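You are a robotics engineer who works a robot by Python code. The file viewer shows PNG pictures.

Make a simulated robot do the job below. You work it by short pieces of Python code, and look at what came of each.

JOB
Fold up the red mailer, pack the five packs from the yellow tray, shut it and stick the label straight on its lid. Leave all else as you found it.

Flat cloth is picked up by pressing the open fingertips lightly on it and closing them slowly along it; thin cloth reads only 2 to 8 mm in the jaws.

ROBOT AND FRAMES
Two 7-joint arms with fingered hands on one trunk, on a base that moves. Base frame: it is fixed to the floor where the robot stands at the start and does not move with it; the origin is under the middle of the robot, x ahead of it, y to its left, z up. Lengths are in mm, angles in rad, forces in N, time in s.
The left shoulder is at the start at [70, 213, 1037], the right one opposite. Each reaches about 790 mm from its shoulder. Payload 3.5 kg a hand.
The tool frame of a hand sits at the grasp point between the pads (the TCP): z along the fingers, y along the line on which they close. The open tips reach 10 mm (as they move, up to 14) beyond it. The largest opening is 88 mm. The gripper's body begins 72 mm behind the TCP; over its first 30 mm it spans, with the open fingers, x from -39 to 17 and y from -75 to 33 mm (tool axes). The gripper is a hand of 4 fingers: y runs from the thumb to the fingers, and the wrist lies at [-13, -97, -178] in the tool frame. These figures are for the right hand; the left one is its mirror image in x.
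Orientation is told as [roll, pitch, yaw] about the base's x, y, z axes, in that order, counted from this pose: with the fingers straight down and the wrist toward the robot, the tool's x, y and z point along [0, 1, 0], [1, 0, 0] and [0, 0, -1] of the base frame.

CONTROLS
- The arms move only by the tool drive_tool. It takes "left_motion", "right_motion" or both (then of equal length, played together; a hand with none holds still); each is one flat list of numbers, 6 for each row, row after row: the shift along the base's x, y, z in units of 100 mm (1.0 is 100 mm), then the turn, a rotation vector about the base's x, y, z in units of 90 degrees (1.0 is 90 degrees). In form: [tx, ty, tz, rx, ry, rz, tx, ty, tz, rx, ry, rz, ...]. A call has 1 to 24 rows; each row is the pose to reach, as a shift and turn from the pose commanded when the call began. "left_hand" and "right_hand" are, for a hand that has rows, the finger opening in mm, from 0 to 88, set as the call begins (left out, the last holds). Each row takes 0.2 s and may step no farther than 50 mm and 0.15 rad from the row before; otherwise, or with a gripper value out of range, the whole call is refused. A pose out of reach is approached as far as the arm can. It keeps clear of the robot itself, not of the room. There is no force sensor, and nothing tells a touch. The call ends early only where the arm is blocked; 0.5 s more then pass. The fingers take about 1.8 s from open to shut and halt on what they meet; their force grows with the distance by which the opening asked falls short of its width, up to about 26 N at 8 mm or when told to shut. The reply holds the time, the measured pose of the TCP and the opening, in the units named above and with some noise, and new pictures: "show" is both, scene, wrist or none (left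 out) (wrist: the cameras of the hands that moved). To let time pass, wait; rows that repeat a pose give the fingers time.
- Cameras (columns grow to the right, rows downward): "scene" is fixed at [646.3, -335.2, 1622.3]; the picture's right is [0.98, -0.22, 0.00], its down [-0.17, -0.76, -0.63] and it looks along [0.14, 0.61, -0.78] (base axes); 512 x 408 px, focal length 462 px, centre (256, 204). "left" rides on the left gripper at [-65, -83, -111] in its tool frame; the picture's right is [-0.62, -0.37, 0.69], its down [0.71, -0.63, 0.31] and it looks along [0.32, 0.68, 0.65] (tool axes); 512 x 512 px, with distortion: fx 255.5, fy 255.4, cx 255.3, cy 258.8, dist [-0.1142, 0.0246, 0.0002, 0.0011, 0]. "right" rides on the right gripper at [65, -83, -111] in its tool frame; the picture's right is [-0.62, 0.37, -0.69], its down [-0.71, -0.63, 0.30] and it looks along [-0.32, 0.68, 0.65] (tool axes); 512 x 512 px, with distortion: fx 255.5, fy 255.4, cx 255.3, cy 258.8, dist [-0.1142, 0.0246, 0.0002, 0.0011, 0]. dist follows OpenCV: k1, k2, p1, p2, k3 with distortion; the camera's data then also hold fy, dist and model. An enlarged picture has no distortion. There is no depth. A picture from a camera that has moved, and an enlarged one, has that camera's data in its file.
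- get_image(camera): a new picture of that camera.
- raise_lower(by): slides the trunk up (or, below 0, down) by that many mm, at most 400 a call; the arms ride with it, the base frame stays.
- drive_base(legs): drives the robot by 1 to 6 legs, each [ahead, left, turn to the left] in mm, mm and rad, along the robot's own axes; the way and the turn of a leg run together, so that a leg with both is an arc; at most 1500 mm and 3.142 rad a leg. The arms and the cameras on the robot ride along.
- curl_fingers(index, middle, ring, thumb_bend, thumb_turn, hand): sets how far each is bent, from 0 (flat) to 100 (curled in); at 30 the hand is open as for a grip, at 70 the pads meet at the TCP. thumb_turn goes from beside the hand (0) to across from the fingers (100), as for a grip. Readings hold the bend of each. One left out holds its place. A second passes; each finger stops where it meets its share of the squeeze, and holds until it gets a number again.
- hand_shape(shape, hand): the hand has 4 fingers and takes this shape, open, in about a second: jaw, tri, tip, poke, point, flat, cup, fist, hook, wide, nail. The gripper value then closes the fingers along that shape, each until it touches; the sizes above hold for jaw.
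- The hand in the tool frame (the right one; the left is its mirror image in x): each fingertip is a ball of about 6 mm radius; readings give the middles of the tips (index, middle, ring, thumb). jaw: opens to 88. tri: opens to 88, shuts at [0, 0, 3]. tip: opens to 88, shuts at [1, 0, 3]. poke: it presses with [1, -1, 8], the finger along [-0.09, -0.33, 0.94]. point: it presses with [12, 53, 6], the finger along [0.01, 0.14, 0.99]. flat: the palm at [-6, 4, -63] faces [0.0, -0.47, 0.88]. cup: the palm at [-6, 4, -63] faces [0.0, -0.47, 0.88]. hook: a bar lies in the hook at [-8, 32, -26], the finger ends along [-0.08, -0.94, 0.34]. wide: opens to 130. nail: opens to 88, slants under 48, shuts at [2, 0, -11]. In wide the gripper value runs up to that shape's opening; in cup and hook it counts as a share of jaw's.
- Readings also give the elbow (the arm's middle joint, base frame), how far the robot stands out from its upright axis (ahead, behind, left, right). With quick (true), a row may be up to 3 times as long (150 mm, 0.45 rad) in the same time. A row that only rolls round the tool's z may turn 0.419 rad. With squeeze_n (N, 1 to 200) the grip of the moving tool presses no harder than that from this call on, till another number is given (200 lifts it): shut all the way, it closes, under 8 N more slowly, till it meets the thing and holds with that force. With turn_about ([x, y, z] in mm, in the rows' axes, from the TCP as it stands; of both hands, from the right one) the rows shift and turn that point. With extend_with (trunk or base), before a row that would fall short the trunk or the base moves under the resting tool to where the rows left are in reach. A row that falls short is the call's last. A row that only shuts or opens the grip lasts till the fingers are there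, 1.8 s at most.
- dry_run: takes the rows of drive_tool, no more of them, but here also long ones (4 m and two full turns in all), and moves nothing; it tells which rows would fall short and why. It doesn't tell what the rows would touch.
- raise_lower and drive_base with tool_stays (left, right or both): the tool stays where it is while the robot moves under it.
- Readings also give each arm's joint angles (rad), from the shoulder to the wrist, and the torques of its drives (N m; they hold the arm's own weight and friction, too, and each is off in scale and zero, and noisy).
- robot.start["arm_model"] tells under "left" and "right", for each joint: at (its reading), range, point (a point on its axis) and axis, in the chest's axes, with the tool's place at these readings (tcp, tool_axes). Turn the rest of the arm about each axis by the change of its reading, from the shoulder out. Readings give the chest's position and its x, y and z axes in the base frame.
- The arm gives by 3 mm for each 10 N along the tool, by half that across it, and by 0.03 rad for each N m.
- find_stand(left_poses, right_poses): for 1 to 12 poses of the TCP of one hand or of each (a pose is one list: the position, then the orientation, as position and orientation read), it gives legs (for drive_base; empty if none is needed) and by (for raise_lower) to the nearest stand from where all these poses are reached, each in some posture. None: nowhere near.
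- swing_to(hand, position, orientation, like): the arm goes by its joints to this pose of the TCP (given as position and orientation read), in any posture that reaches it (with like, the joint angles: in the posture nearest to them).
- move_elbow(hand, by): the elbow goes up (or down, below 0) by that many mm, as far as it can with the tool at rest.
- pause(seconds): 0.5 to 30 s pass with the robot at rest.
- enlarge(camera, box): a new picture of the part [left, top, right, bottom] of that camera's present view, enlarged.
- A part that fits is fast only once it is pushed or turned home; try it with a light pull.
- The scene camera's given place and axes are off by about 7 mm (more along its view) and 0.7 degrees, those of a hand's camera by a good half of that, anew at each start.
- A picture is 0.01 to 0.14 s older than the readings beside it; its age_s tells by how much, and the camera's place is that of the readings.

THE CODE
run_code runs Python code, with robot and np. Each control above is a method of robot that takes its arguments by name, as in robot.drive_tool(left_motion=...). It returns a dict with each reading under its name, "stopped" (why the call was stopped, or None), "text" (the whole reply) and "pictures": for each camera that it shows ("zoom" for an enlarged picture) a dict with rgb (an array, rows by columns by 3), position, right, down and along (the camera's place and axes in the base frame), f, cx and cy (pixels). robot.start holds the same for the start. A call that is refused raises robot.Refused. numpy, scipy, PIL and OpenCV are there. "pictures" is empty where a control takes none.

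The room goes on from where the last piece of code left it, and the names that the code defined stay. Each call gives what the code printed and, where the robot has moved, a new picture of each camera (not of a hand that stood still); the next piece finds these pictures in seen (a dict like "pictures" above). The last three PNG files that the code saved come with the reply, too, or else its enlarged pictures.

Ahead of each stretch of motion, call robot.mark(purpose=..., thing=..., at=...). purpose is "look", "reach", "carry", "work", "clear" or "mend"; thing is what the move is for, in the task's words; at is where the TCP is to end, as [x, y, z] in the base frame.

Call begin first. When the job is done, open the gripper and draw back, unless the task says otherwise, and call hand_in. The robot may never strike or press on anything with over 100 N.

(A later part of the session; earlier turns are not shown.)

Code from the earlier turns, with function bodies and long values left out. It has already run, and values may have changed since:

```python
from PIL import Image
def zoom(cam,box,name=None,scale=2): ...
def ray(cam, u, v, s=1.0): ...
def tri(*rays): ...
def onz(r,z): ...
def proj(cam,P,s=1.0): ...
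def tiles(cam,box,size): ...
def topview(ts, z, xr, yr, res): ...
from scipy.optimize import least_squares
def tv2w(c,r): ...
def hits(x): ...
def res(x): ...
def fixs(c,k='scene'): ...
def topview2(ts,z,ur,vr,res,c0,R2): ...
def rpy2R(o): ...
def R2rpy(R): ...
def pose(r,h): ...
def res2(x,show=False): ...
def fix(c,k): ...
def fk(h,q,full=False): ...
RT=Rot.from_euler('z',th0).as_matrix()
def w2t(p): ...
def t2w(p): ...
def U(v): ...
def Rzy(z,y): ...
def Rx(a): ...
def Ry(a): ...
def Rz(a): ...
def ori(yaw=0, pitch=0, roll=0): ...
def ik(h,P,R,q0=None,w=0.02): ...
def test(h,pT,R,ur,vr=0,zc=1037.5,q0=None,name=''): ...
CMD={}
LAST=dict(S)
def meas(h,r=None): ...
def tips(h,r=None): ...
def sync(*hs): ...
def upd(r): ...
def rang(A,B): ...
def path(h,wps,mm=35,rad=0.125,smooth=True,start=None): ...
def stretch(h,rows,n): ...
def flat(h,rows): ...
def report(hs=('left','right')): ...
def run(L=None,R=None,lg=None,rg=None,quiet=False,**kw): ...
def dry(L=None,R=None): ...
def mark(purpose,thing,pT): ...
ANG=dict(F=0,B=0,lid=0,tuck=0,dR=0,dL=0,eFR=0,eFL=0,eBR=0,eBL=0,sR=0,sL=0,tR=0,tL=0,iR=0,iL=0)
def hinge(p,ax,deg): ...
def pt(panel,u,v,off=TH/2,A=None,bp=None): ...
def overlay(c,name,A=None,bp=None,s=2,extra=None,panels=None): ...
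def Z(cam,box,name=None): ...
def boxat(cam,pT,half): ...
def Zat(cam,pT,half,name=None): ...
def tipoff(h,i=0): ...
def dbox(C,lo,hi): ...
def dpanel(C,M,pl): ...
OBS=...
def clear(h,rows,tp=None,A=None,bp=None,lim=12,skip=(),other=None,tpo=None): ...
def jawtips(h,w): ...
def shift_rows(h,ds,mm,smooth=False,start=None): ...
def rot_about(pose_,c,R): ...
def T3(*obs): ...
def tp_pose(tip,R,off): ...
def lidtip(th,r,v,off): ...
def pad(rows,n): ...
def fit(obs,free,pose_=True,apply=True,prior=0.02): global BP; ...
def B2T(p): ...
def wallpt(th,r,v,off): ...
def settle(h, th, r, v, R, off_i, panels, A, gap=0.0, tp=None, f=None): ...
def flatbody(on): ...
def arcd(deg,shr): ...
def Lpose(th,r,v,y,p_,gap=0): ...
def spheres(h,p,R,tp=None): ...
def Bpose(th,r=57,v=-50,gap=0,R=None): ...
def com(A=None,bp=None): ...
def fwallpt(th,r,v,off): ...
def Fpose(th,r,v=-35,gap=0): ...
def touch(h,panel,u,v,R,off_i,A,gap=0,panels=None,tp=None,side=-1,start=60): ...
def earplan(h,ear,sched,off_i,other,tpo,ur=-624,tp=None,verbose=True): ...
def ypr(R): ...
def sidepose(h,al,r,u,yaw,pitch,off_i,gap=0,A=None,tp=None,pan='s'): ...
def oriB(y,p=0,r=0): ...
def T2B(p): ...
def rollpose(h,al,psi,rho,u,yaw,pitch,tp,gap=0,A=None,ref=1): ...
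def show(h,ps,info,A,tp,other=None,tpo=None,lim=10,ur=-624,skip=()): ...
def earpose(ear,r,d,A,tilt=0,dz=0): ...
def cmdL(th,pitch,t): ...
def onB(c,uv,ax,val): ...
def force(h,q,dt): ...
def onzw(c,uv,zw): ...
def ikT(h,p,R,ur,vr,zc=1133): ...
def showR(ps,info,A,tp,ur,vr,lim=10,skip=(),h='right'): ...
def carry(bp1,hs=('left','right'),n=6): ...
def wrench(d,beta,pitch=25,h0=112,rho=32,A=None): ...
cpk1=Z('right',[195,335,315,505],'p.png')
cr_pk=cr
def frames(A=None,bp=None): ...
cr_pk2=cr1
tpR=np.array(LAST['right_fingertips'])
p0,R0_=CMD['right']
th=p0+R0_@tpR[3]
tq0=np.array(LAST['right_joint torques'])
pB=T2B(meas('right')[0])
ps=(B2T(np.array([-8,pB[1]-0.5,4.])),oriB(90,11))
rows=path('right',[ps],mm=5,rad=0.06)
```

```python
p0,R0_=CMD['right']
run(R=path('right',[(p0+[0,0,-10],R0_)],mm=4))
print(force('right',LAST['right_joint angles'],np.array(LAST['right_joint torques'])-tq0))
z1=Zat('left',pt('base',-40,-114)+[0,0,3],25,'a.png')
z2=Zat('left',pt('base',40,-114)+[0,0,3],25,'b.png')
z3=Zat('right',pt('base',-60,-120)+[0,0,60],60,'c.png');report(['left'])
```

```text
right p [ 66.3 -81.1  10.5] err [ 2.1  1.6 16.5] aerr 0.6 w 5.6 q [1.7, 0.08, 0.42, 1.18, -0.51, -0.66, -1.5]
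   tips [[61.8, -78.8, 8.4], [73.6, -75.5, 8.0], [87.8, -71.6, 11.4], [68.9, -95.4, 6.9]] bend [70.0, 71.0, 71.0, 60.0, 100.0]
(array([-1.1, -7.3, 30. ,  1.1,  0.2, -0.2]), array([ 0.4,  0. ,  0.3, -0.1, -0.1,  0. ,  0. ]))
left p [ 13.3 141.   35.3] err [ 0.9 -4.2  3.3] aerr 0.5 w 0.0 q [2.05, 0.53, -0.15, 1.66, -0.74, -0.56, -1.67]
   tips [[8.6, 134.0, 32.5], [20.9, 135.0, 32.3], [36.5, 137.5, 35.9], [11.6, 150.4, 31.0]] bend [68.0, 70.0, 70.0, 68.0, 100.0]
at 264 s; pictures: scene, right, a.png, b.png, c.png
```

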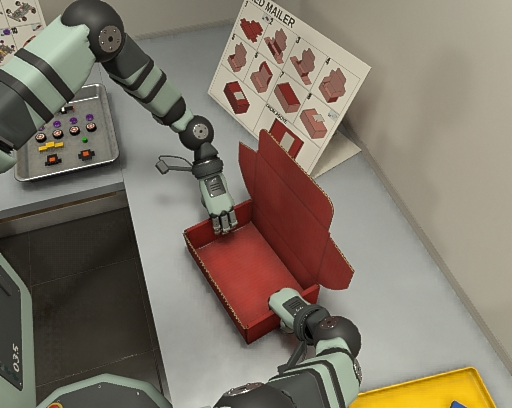

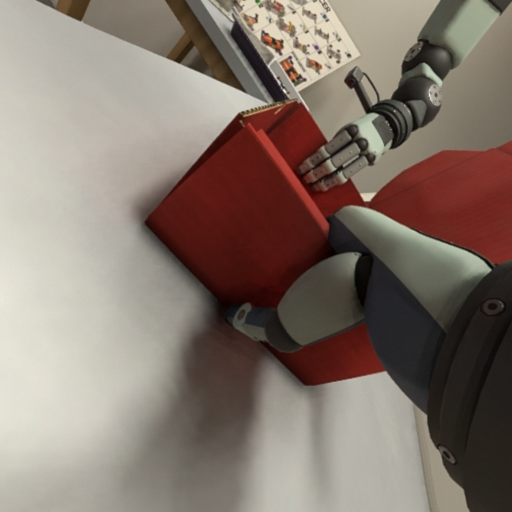

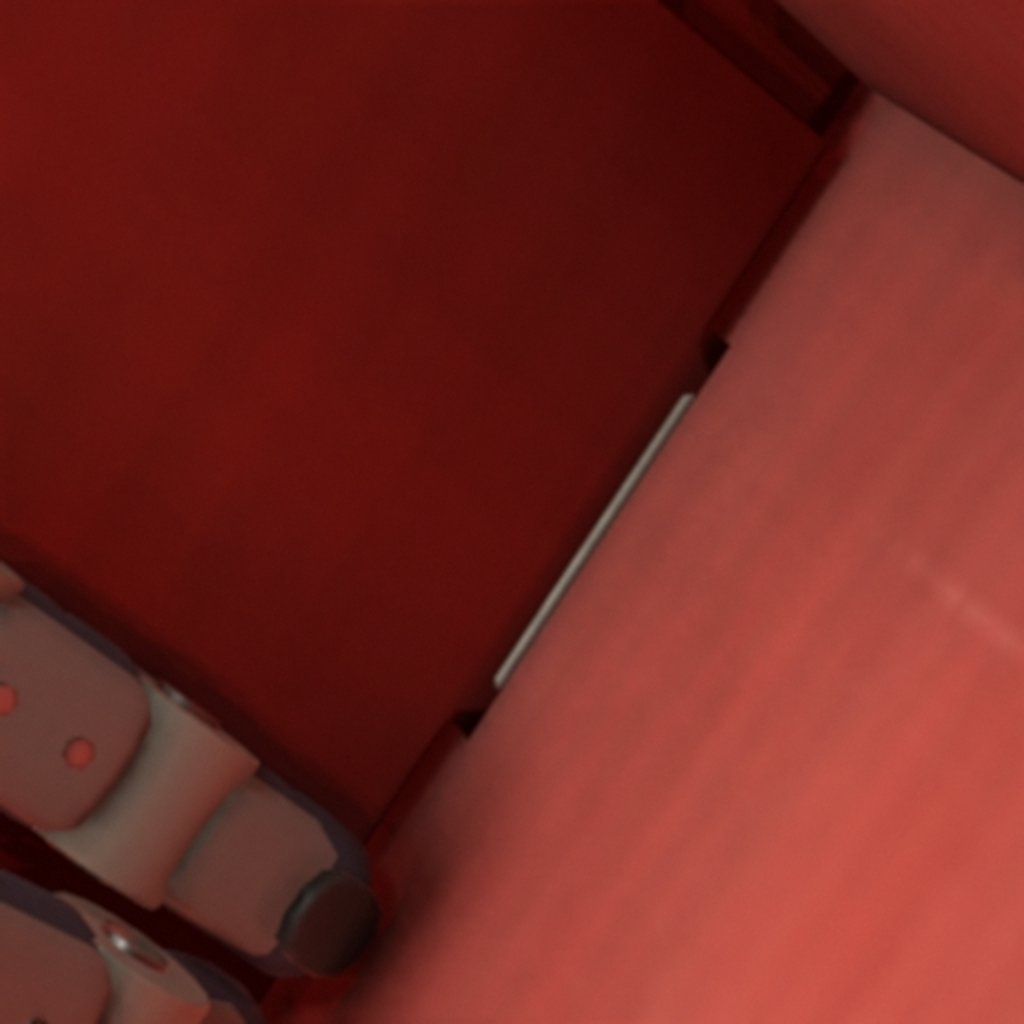

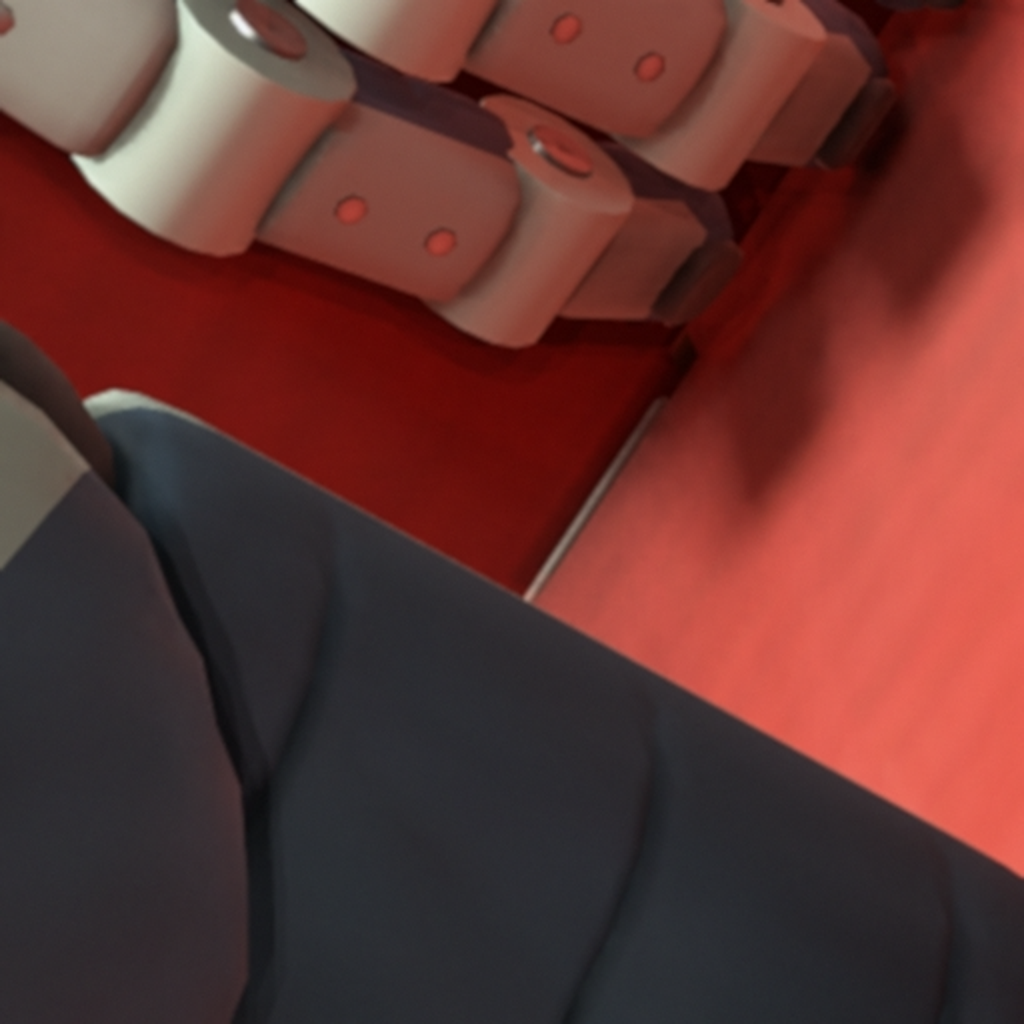

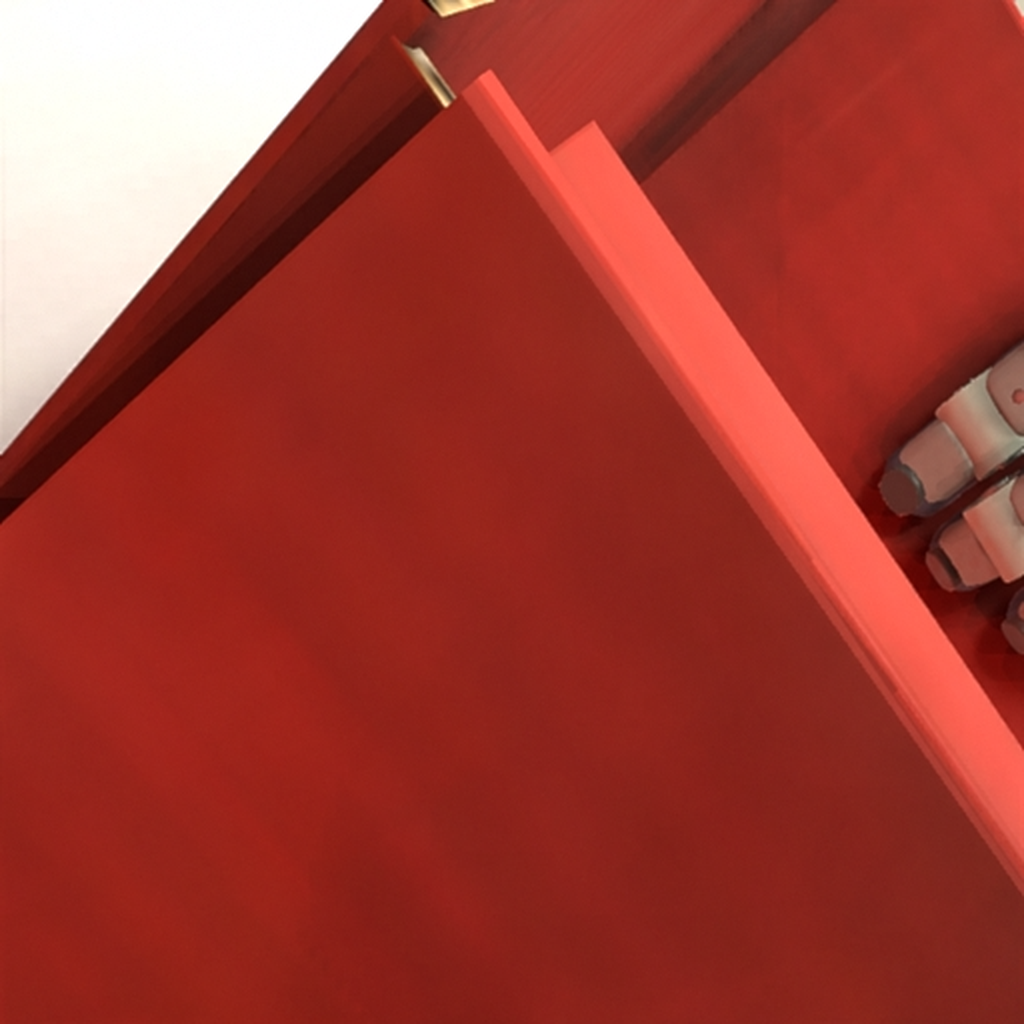

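```python
import cv2
def pz(c,P): return proj(c,t2w(np.array(P)),1)
for t in (70,80,90,100):
    A={'sR':90,'tR':t,'iR':180-t}
    a=pz(z3,[pt('tR',-73.5,-194,off=-1.1,A=A),pt('tR',-73.5,-200.4,off=-1.1,A=A)]);d=a[1]-a[0]
    print(t,a.round(),np.degrees(np.arctan2(-d[1],d[0])).round(1))
print(np.degrees(np.arctan2(30,45)))
z4=Zat('right',pt('base',-73,-118)+[0,0,73],18,'a.png')
z5=Zat('scene',pt('base',-73,-118)+[0,0,73],12,'b.png')
```

```text
70 [[271.  64.]
 [303.  39.]] 37.4
80 [[272.  63.]
 [296.  46.]] 35.4
90 [[273.  63.]
 [288.  53.]] 31.1
100 [[273.  62.]
 [279.  61.]] 11.1
33.690067525979785
at 264 s; pictures: a.png, b.png
```

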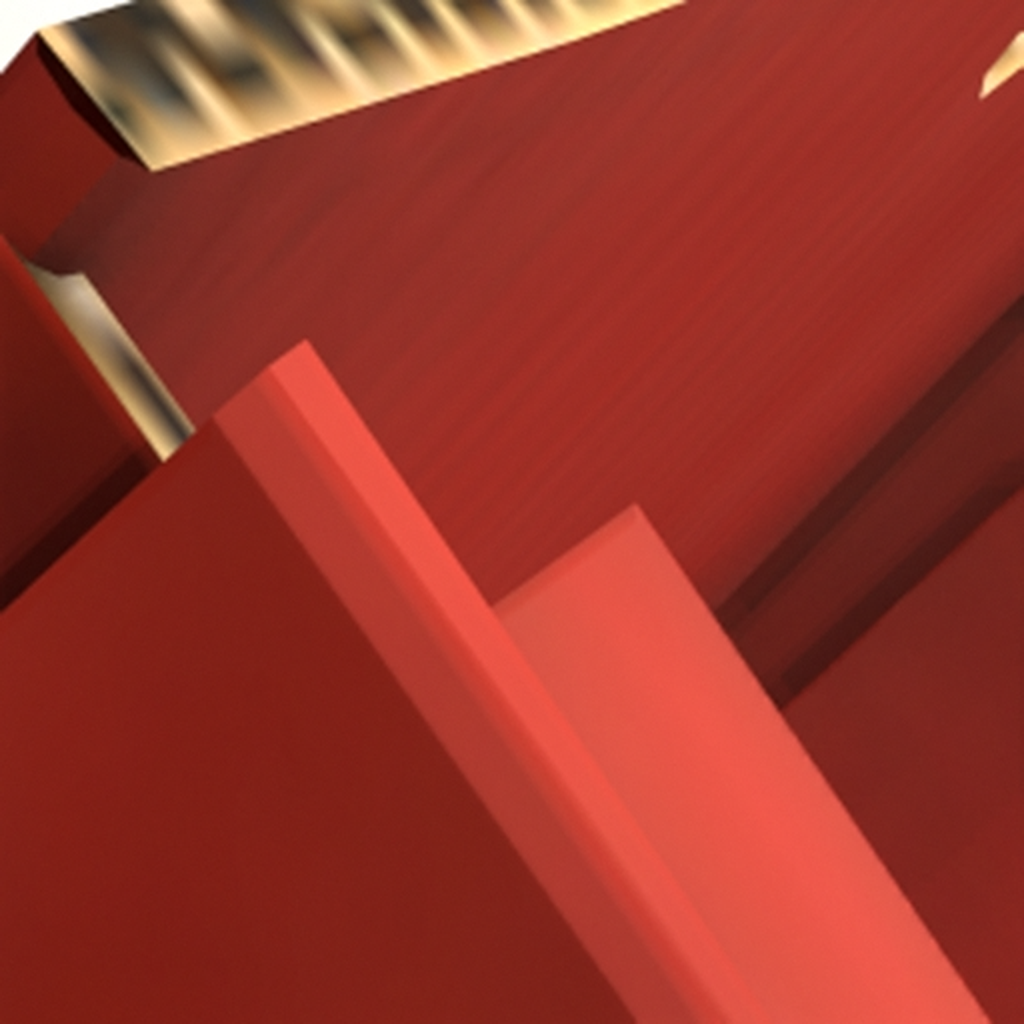

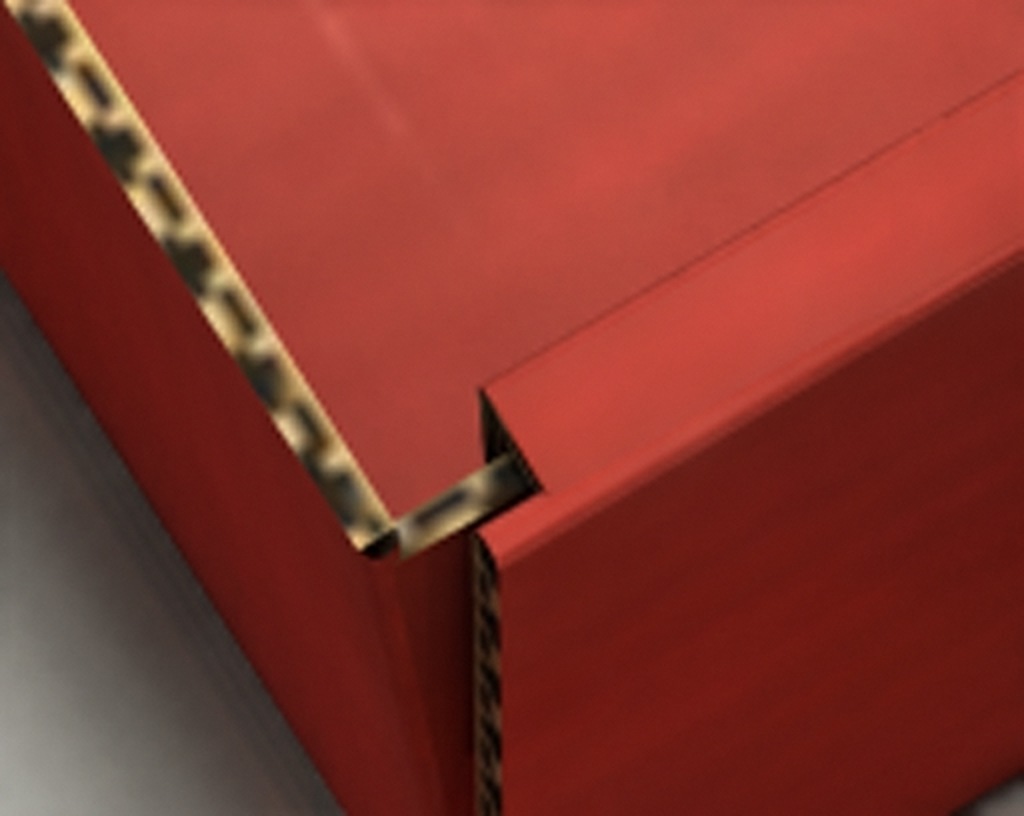

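```python
PKpix={'green':([(392,457),(515,423),(549,594),(420,654)],{0:(361,466),3:(388,658)}),
'blue':([(528,128),(627,129),(663,279),(561,296)],{0:(503,138),3:(533,300)}),
'black':([(688,314),(723,214),(765,272),(733,383)],{0:(659,319),1:(695,222),3:(702,389)}),
'purple':([(642,494),(705,625),(655,738),(586,591)],{0:(613,499),3:(556,596),2:(620,741)}),
'orange':([(567,743),(675,810),(669,935),(555,868)],{0:(519,748),3:(505,870)})}
def pkcorners(x,z0):
    cu,cv,yw,a,b_,h=x;Rr=Rz(yw)   # a: along text (left->right), b_: text up direction
    loc=np.array([[b_/2,a/2],[b_/2,-a/2],[-b_/2,-a/2],[-b_/2,a/2]])
    P=np.c_[loc,np.zeros(4)]@Rr.T+[cu,cv,z0];return P+[0,0,h],P
def rayT(c,uv,s):
    o,d=ray(c,*uv,s);return w2t(o),RT.T@d/np.linalg.norm(d)
def pkres(x,z0,views):
    T,Bm=pkcorners(x,z0);r=[]
    for c,s,top,bot in views:
        for i,uv in (top.items() if isinstance(top,dict) else enumerate(top)):
            o,d=rayT(c,uv,s);r+=list(np.cross(T[i]-o,d))
        for i,uv in bot.items():
            o,d=rayT(c,uv,s);r+=list(np.cross(Bm[i]-o,d))
    return np.array(r)
init={'green':(156,-326,0),'blue':(283,-353,0),'black':(308,-436,0),'purple':(184,-404,0),'orange':(138,-383,0)}
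def pkfit(n,views,z0=None):
    best=None
    for y0 in (-90,0,90,180):
        x0=[*init[n][:2],y0,60,45,20]+([2.5] if z0 is None else [])
        s=least_squares(lambda x:pkres(x[:6],x[6] if z0 is None else z0,views),x0)
        if (best is None or s.cost<best.cost-1e-6) and min(s.x[3:6])>0: best=s
    print(n,best.x.round(1),'rms %.2f'%np.sqrt(np.mean(best.fun**2)));return best.x
PK={}
for n,(t,bm) in PKpix.items(): PK[n]=pkfit(n,[(cpk1,1,t,bm)],2.5)
v2=(cr_pk2,2,[(463,781),(504,941),(416,996),(378,792)],{3:(355,802),2:(390,997)})
pkfit('green',[v2],2.5);pkfit('green',[(cpk1,1,*PKpix['green']),v2])
def onzT(c,uv,z,s):
    o,d=rayT(c,uv,s);return o+d*(z-o[2])/d[2]
print('tray',[onzT(cr_pk2,uv,22,2).round() for uv in [(385,598),(697,925),(40,1020),(697,1010)]],[onzT(cpk1,uv,22,1).round() for uv in [(768,262),(665,1020),(215,715),(520,1020),(430,50)]])
print('printer',onzT(cr_pk2,(199,472),76,2))
```

```text
green [ 149.1 -579.1   25.3  171.6   75.7   21.8] rms 1.80
blue [ 537.  -894.6   31.3  388.4  157.9   38.7] rms 9.18
black [  690.1 -1378.2  -318.9   554.2    84.4    51.3] rms 6.77
purple [ 187.2 -825.7  -53.8   71.   159.1   28.9] rms 4.34
orange [  65.2 -710.4    2.1  133.9   41.    30.4] rms 4.16
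green [ 175.3 -331.8   39.1   57.5   44.7   11.7] rms 0.24
green [  90.  -390.3   33.3   33.7   36.3   19.8  100.4] rms 9.69
tray [array([ 104., -260.,   22.]), array([ 363., -277.,   22.]), array([  88., -403.,   22.]), array([ 349., -321.,   22.])] [array([ 1076., -2028.,    22.]), array([  21., -762.,   22.]), array([  28., -373.,   22.]), array([   0., -603.,   22.]), array([ 486., -531.,   22.])]
printer [  35.9 -338.4   76. ]
at 264 s; pictures: none, as the robot has not moved
```

```python
for n,(t,bm) in PKpix.items(): PK[n]=pkfit(n,[(cpk1,2,t,bm)],2.5)
pkfit('green',[v2],2.5);pkfit('green',[(cpk1,2,*PKpix['green']),v2])
print('tray',[onzT(cpk1,uv,22,2).round() for uv in [(768,262),(665,1020),(215,715),(520,1020),(430,50)]])
print('tray',[onzT(cr_pk,uv,22,2).round() for uv in [(606,768),(561,1020),(403,915),(525,1020),(478,692)]])
for z0 in (1.5,3.5,5):
    for n,(t,bm) in PKpix.items(): pkfit(n,[(cpk1,2,t,bm)],z0)
```

```text
green [ 175.1 -336.3   39.3   56.6   44.1   12. ] rms 0.14
blue [ 300.2 -360.9   38.2   65.6   54.7   12.1] rms 0.22
black [ 318.  -441.3   75.1   56.7   31.3   14.3] rms 0.42
purple [ 194.4 -417.7  -26.6   44.    43.6   12.4] rms 0.14
orange [ 134.7 -410.7    6.3   50.3   25.8   17.2] rms 0.09
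green [ 175.3 -331.8   39.1   57.5   44.7   11.7] rms 0.24
green [ 173.1 -333.5   39.1   56.3   43.8   11.6    5.5] rms 0.23
tray [array([ 343., -459.,   22.]), array([ 107., -435.,   22.]), array([  98., -266.,   22.]), array([  89., -380.,   22.]), array([ 285., -260.,   22.])]
tray [array([ 340., -461.,   22.]), array([ 102., -434.,   22.]), array([  99., -265.,   22.]), array([  88., -394.,   22.]), array([ 282., -261.,   22.])]
green [ 175.7 -337.2   39.3   56.8   44.2   12. ] rms 0.14
blue [ 301.3 -361.8   38.2   65.8   54.9   12.2] rms 0.22
black [ 319.  -442.5   75.1   56.8   31.4   14.3] rms 0.42
purple [ 195.1 -418.9  -26.6   44.1   43.8   12.4] rms 0.14
orange [ 135.2 -411.9    6.3   50.4   25.9   17.2] rms 0.09
green [ 174.4 -335.3   39.3   56.4   44.    11.9] rms 0.14
blue [ 299.2 -359.9   38.2   65.4   54.6   12.1] rms 0.22
black [ 316.9 -440.    75.1   56.5   31.2   14.2] rms 0.42
purple [ 193.8 -416.5  -26.6   43.8   43.5   12.3] rms 0.14
orange [ 134.3 -409.6    6.3   50.1   25.7   17.1] rms 0.09
green [ 173.5 -334.    39.3   56.2   43.8   11.9] rms 0.14
blue [ 297.7 -358.4   38.2   65.    54.3   12. ] rms 0.22
black [ 315.3 -438.2   75.1   56.2   31.1   14.1] rms 0.41
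purple [ 192.7 -414.8  -26.6   43.6   43.3   12.3] rms 0.14
orange [ 133.5 -407.9    6.3   49.9   25.6   17. ] rms 0.09
at 264 s; pictures: none, as the robot has not moved
```

```python
ANG.update(sR=90,tR=88,iR=92,F=84,eFR=90,eBR=90)
pR,RR=meas('right');pL,RL=meas('left')
mark('clear','red mailer: let go of both side walls',pR)
run(R=stretch('right',[(pR+[0,0,1],RR)],4),L=stretch('left',[(pL+[0,1,0],RL)],4),rg=32,lg=32,squeeze_n=200)
z1=Zat('left',pt('base',-40,-114)+[0,0,3],25,'a.png')
z2=Zat('right',pt('base',-40,114)+[0,0,40],60,'b.png')
z3=Zat('scene',pt('base',0,0)+[0,0,40],100,'c.png')
```

```text
left p [ 14.2 141.   35.7] err [ 0.9 -1.   0.4] aerr 0.6 w 33.0 q [2.06, 0.53, -0.16, 1.66, -0.74, -0.56, -1.67]
   tips [[11.4, 118.4, 36.7], [25.4, 119.5, 35.1], [39.5, 121.4, 38.9], [12.0, 163.7, 30.6]] bend [55.0, 56.0, 56.0, 55.0, 100.0]
right p [ 66.4 -80.8  14.2] err [0.1 0.3 2.7] aerr 0.1 w 35.5 q [1.71, 0.09, 0.41, 1.2, -0.51, -0.66, -1.5]
   tips [[56.1, -60.0, 14.7], [70.1, -57.7, 15.0], [84.0, -54.2, 18.5], [72.7, -105.4, 6.0]] bend [56.0, 56.0, 56.0, 53.0, 100.0]
at 266 s; pictures: scene, right, left, a.png, b.png, c.png
```

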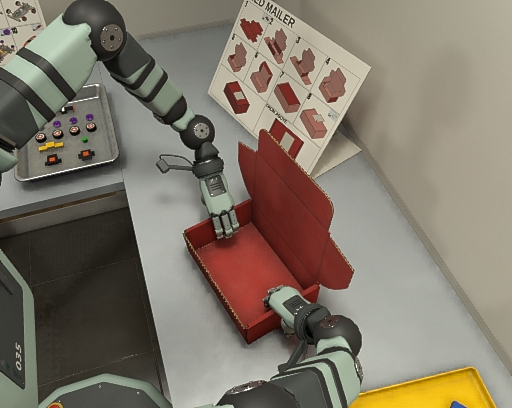

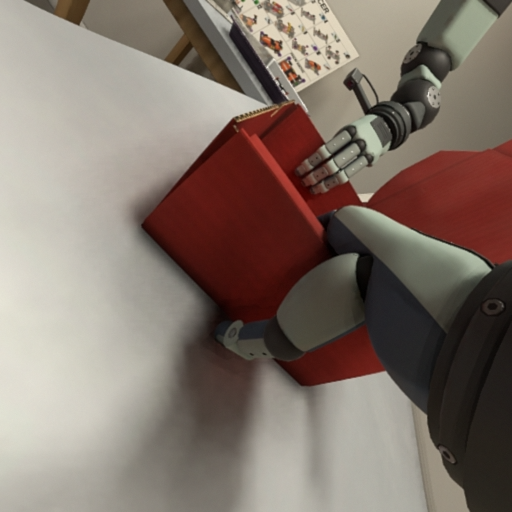

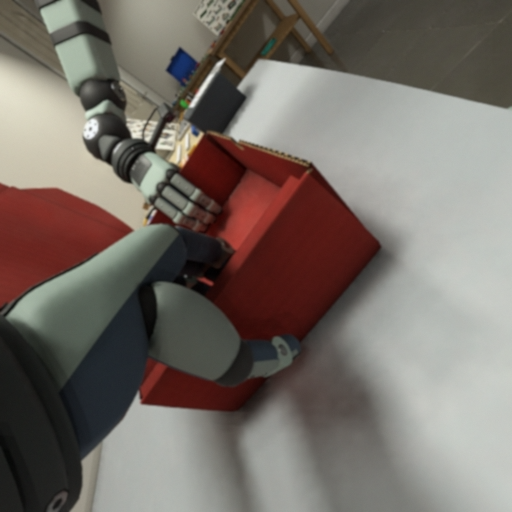

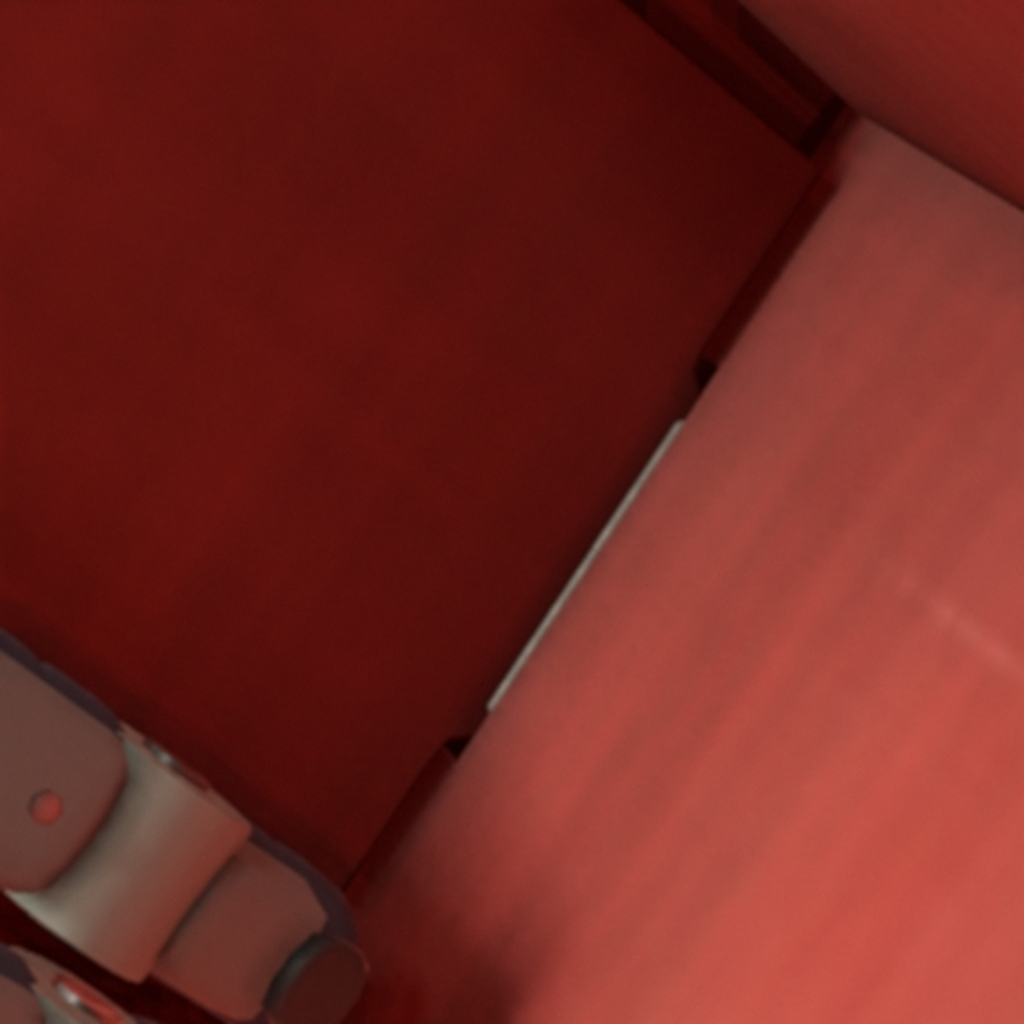

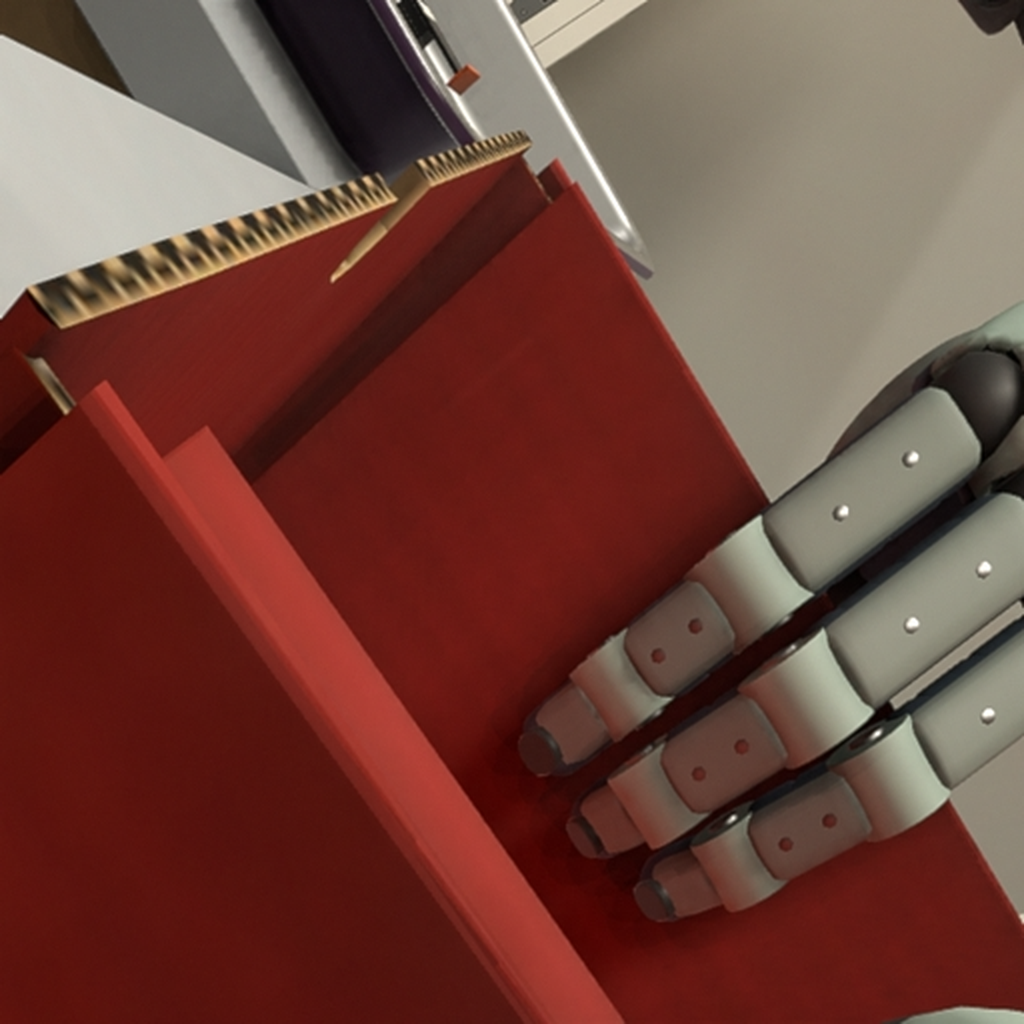

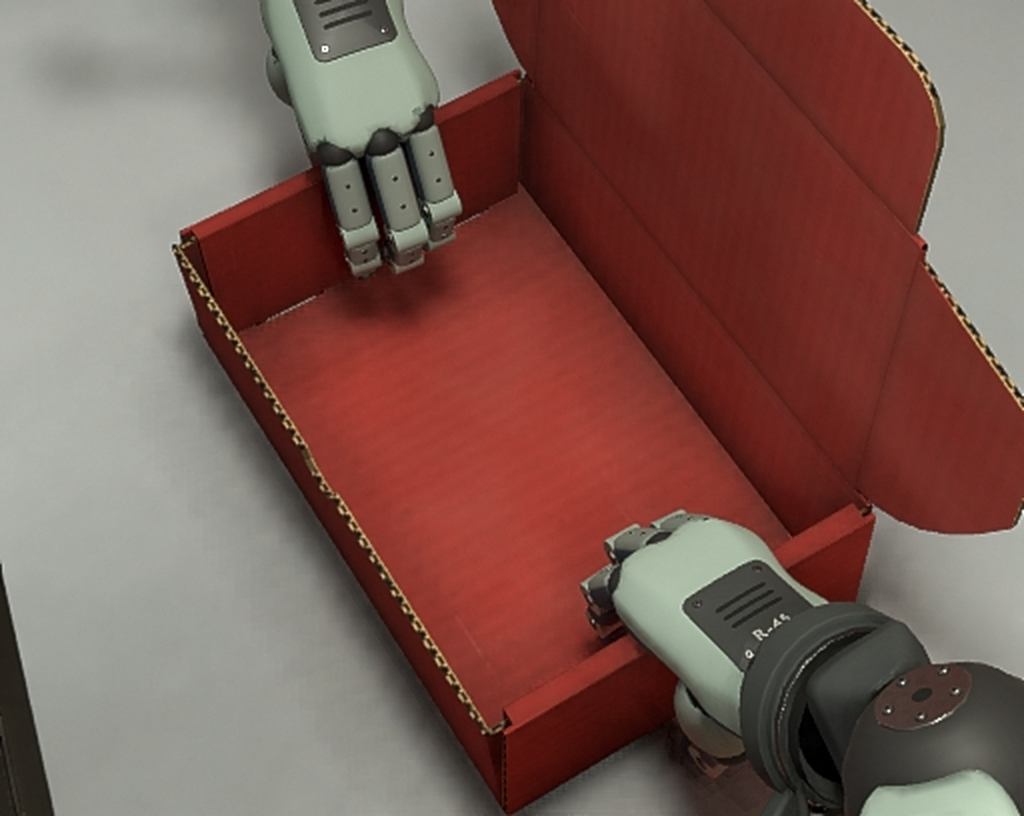

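```python
OBS['tray']=([90,-465,0],[365,-258,22])
for n,(t,bm) in PKpix.items(): PK[n]=pkfit(n,[(cpk1,2,t,bm)],4)
def grasp(n,yaw,z,pitch=0,dx=-5):
    R=ori(yaw,pitch);return tp_pose([PK[n][0],PK[n][1],z],R,np.array([dx,0,0.]))
g=grasp('green',39,15)
pR,RR=CMD['right'];pL,RL=CMD['left']
above=(g[0]+[0,0,58],g[1])
rowsR=path('right',[(pR+[0,-2,50],RR),(pR+[2,-22,100],oriB(86,8)),(np.array([125,-235,118.]),ori(66,3)),above],mm=42,rad=0.14)
parkL=(B2T(np.array([-8,150,125.])),oriB(-88,10))
rowsL=path('left',[(pL+[0,1,45],RL),parkL],mm=25)
clear('right',path('right',[(pR+[0,-2,50],RR),(pR+[2,-22,100],oriB(86,8)),(np.array([125,-235,118.]),ori(66,3)),above],mm=10)[2:],tp=jawtips('right',50),lim=15)
print(len(rowsR),len(rowsL))
mark('reach','green pack (gear set)',above[0])
run(R=rowsR,L=pad(rowsL,len(rowsR)),rg=58)
cr1=fix(robot.get_image(camera='right')['pictures']['right'],'right')
def pkover(c,name,s=2,names=None):
    im=cv2.resize(c['rgb'],None,fx=s,fy=s,interpolation=cv2.INTER_CUBIC)
    for n in names or PK:
        T_,B_=pkcorners(PK[n],Z0)
        for P in (T_,B_):
            W=t2w(P)
            if ((W-c['position'])@c['along']<0.4*np.linalg.norm(W-c['position'],axis=1)).any(): continue
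            for u in proj(c,W,s): cv2.circle(im,(int(u[0]),int(u[1])),3,(255,0,255),1)
    Image.fromarray(im).save(name)
Z0=4;pkover(cr1,'r.png')
cpk3=Zat('right',np.array([190,-370,10.]),110,'p.png')
```

```text
green [ 174.1 -334.9   39.3   56.3   43.9   11.9] rms 0.14
blue [ 298.7 -359.4   38.2   65.3   54.5   12.1] rms 0.22
black [ 316.4 -439.4   75.1   56.4   31.2   14.2] rms 0.42
purple [ 193.4 -415.9  -26.6   43.7   43.4   12.3] rms 0.14
orange [ 134.  -409.     6.3   50.    25.7   17.1] rms 0.09
right 35 rows; near: {'tR': (12.4, 'i0.33', 0), 'iR': (12.4, 'i0.33', 0)}
11 5
left p [  4.8 173.2 127.2] err [ 1.1 -1.7  2.2] aerr 0.4 w 33.0 q [2.43, 0.59, -0.35, 1.84, -0.73, -0.62, -1.56]
   tips [[5.9, 150.5, 128.9], [19.6, 153.9, 127.3], [33.1, 158.3, 131.1], [-1.2, 195.0, 121.3]] bend [55.0, 56.0, 56.0, 55.0, 100.0]
right p [ 170.7 -330.5   76.4] err [-0.3  0.5  3.4] aerr 0.3 w 56.9 q [2.08, 0.45, 0.21, 1.44, -0.17, -0.27, -0.98]
   tips [[194.0, -304.9, 73.3], [202.2, -316.2, 73.4], [212.8, -326.1, 76.6], [142.7, -353.3, 73.8]] bend [44.0, 44.0, 44.0, 44.0, 99.0]
at 269 s; pictures: scene, right, left, r.png, p.png
```

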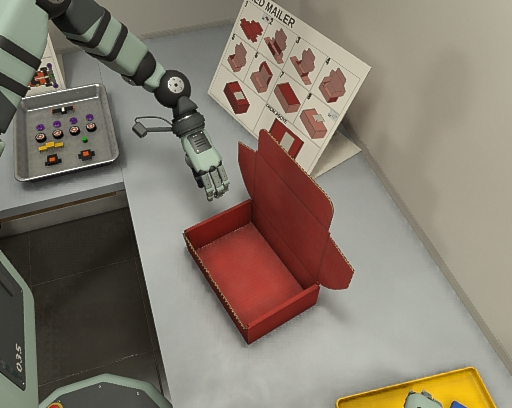

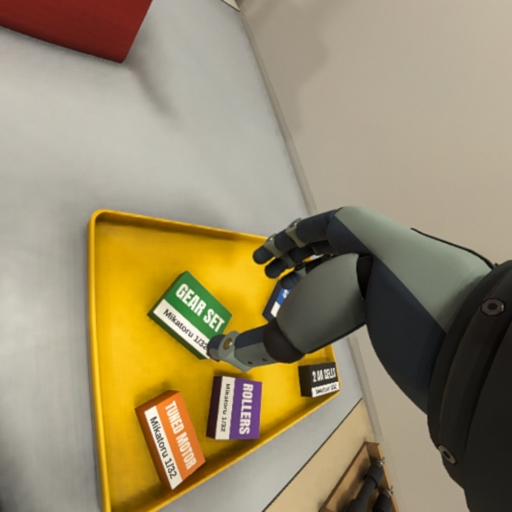

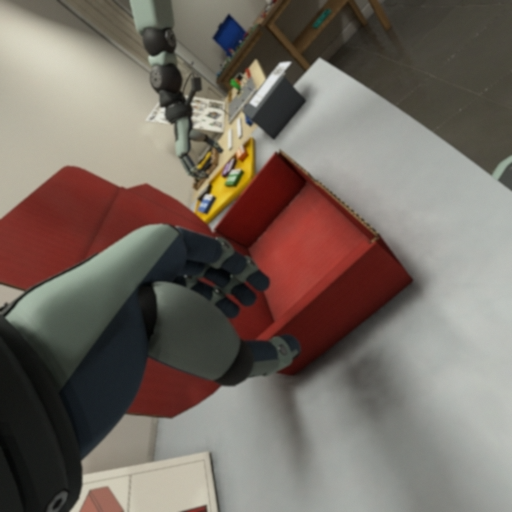

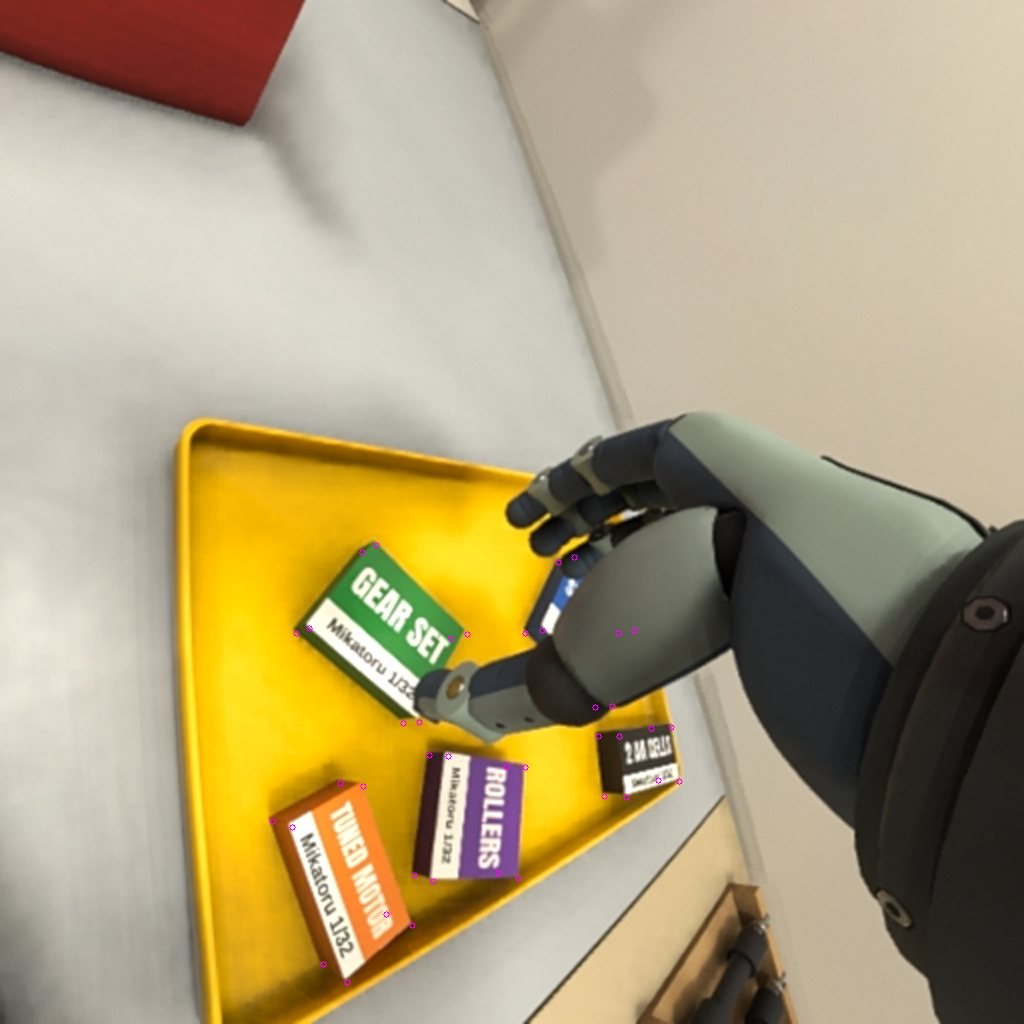

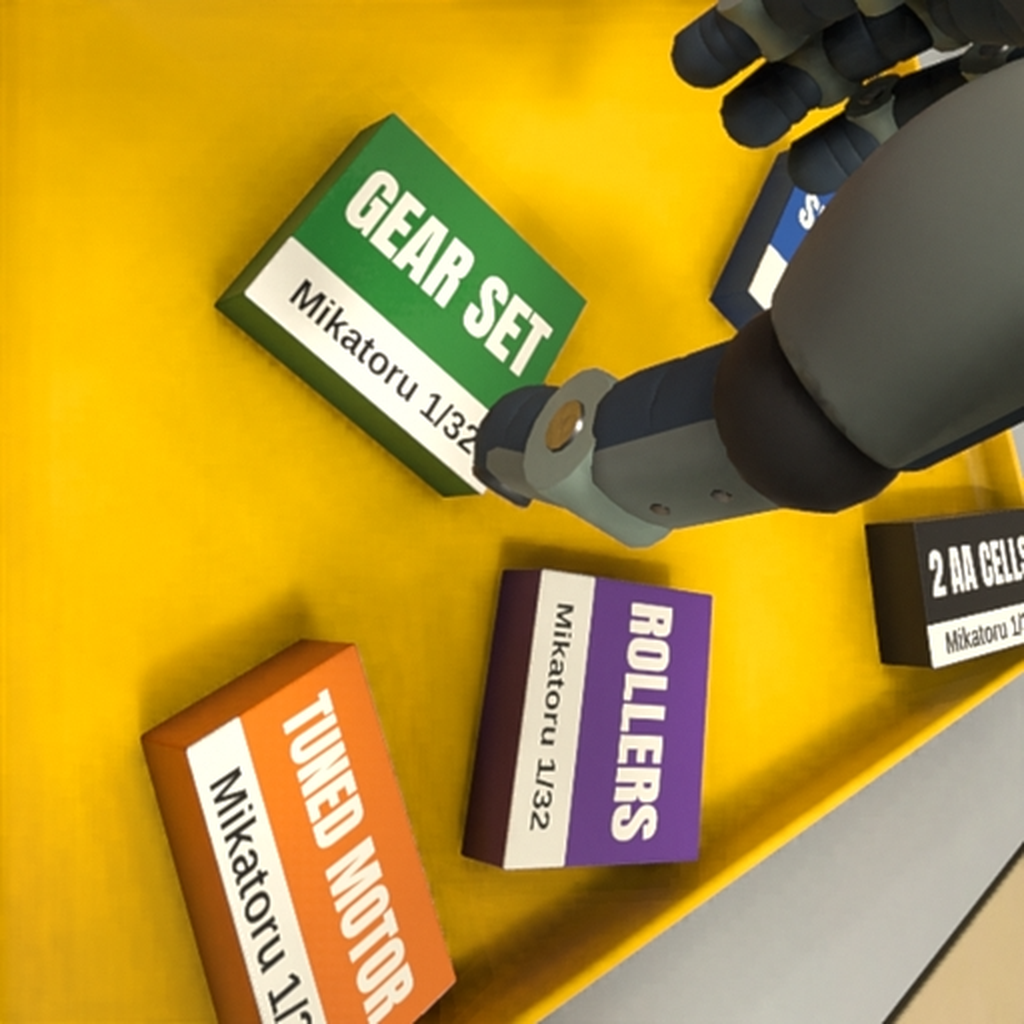

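```python
V3={'green':(cpk3,2,{0:(393,114),1:(586,301),3:(242,292)},{0:(362,130),3:(214,305),2:(444,497)}),
'purple':(cpk3,2,{0:(712,595),1:(697,861),2:(504,869),3:(542,570)},{3:(503,570),2:(461,854)}),
'orange':(cpk3,2,{0:(355,644),1:(455,979),3:(186,751)},{0:(301,639),3:(141,737)}),
'black':(cpk3,2,{0:(913,520),3:(932,669)},{0:(865,526),3:(883,664)}),
'blue':(cpk3,2,{3:(748,291)},{3:(710,299)})}
for n in PK: pkfit(n,[(cpk1,2,*PKpix[n]),V3[n]])
def tri(L):
    A_=np.zeros((3,3));b_=np.zeros(3)
    for c,uv in L:
        o,d=rayT(c,uv,2);M=np.eye(3)-np.outer(d,d);A_+=M;b_+=M@o
    P=np.linalg.solve(A_,b_);return P.round(1),[round(float(np.linalg.norm(np.cross(P-rayT(c,uv,2)[0],rayT(c,uv,2)[1]))),1) for c,uv in L]
# rim: fit a line + height from points on the rim's crest in two views
def rimfit(L):
    def f(x):
        r=[]
        for c,uv in L:
            P=onzT(c,uv,x[2],2);r.append(P[1]-(x[0]+x[1]*(P[0]-200)))
        return r
    s=least_squares(f,[-450,-0.1,20]);print(s.x.round(3),np.round(s.fun,1));return s.x
rimfit([(cpk1,(762,290)),(cpk1,(735,480)),(cpk1,(704,700)),(cpk1,(668,960)),(cpk3,(1020,668)),(cpk3,(800,823)),(cpk3,(530,1015)),(cr1,(330,1012)),(cr1,(670,792))])
for z in (16,18,20): print(z,[onzT(cr1,uv,z,2)[:2].round().tolist() for uv in [(185,440),(200,423),(510,472),(182,600),(212,1010),(665,700),(683,770)]],[onzT(cpk1,uv,z,2)[:2].round().tolist() for uv in [(640,92),(720,205),(765,262)]])
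```

```text
green [ 172.6 -333.    39.3   55.7   43.6   12.1    5.6] rms 0.25
blue [ 296.  -356.7   38.2   64.7   54.1   12.2    6.5] rms 0.20
black [ 313.4 -436.1   75.    56.3   31.3   14.3    6.4] rms 0.42
purple [ 192.1 -414.   -26.6   43.7   43.5   12.2    5.5] rms 0.20
orange [ 133.  -407.     6.6   49.7   25.5   17.1    5.6] rms 0.16
[-449.9   -0.1   16.5] [-0.2  0.1  0.2 -0.   0.3  0.6  0.7 -1.  -0.6]
16 [[107.0, -258.0], [112.0, -251.0], [265.0, -265.0], [100.0, -311.0], [89.0, -422.0], [353.0, -416.0], [351.0, -460.0]] [[362.0, -372.0], [352.0, -432.0], [349.0, -466.0]]
18 [[106.0, -258.0], [112.0, -252.0], [263.0, -266.0], [100.0, -311.0], [89.0, -422.0], [350.0, -415.0], [348.0, -458.0]] [[360.0, -370.0], [349.0, -429.0], [346.0, -463.0]]
20 [[106.0, -259.0], [111.0, -253.0], [260.0, -267.0], [99.0, -312.0], [89.0, -421.0], [346.0, -414.0], [344.0, -457.0]] [[357.0, -367.0], [347.0, -426.0], [344.0, -460.0]]
at 269 s; pictures: none, as the robot has not moved
```

```python
Z0=5
for n in PK: PK[n]=pkfit(n,[(cpk1,2,*PKpix[n]),V3[n]],Z0)
g=grasp('green',39.3,12.5)
mark('reach','green pack (gear set)',g[0])
run(R=path('right',[g],mm=22))
run(R=[g],rg=0,squeeze_n=12)
zz=Zat('right',g[0],110,'p.png')
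c1=fix(robot.get_image(camera='scene')['pictures']['scene'],'scene') ; overlay(c1,'s.png')
```

```text
green [ 172.7 -333.1   39.3   55.7   43.6   12.5] rms 0.27
blue [ 297.  -357.6   37.9   64.8   54.    12.8] rms 0.32
black [ 314.7 -437.3   74.6   56.5   31.4   14.7] rms 0.48
purple [ 192.4 -414.3  -26.6   43.7   43.5   12.4] rms 0.21
orange [ 133.1 -407.2    6.5   49.7   25.5   17.5] rms 0.19
right p [ 169.1 -328.9   13.3] err [-0.4  0.3  0.8] aerr 0.4 w 56.9 q [1.9, 0.44, 0.22, 1.35, -0.22, -0.2, -1.01]
   tips [[192.5, -303.3, 10.2], [200.7, -314.6, 10.3], [211.3, -324.5, 13.5], [141.1, -351.7, 10.7]] bend [44.0, 44.0, 44.0, 44.0, 99.0]
right p [ 169.1 -328.6   13.5] err [-0.5  0.6  1. ] aerr 0.4 w 38.3 q [1.9, 0.43, 0.22, 1.35, -0.22, -0.2, -1.0]
   tips [[185.4, -308.9, 10.1], [194.4, -319.5, 10.6], [203.6, -332.0, 14.0], [147.5, -345.0, 11.0]] bend [53.0, 53.0, 54.0, 53.0, 100.0]
at 273 s; pictures: scene, right, p.png, s.png
```

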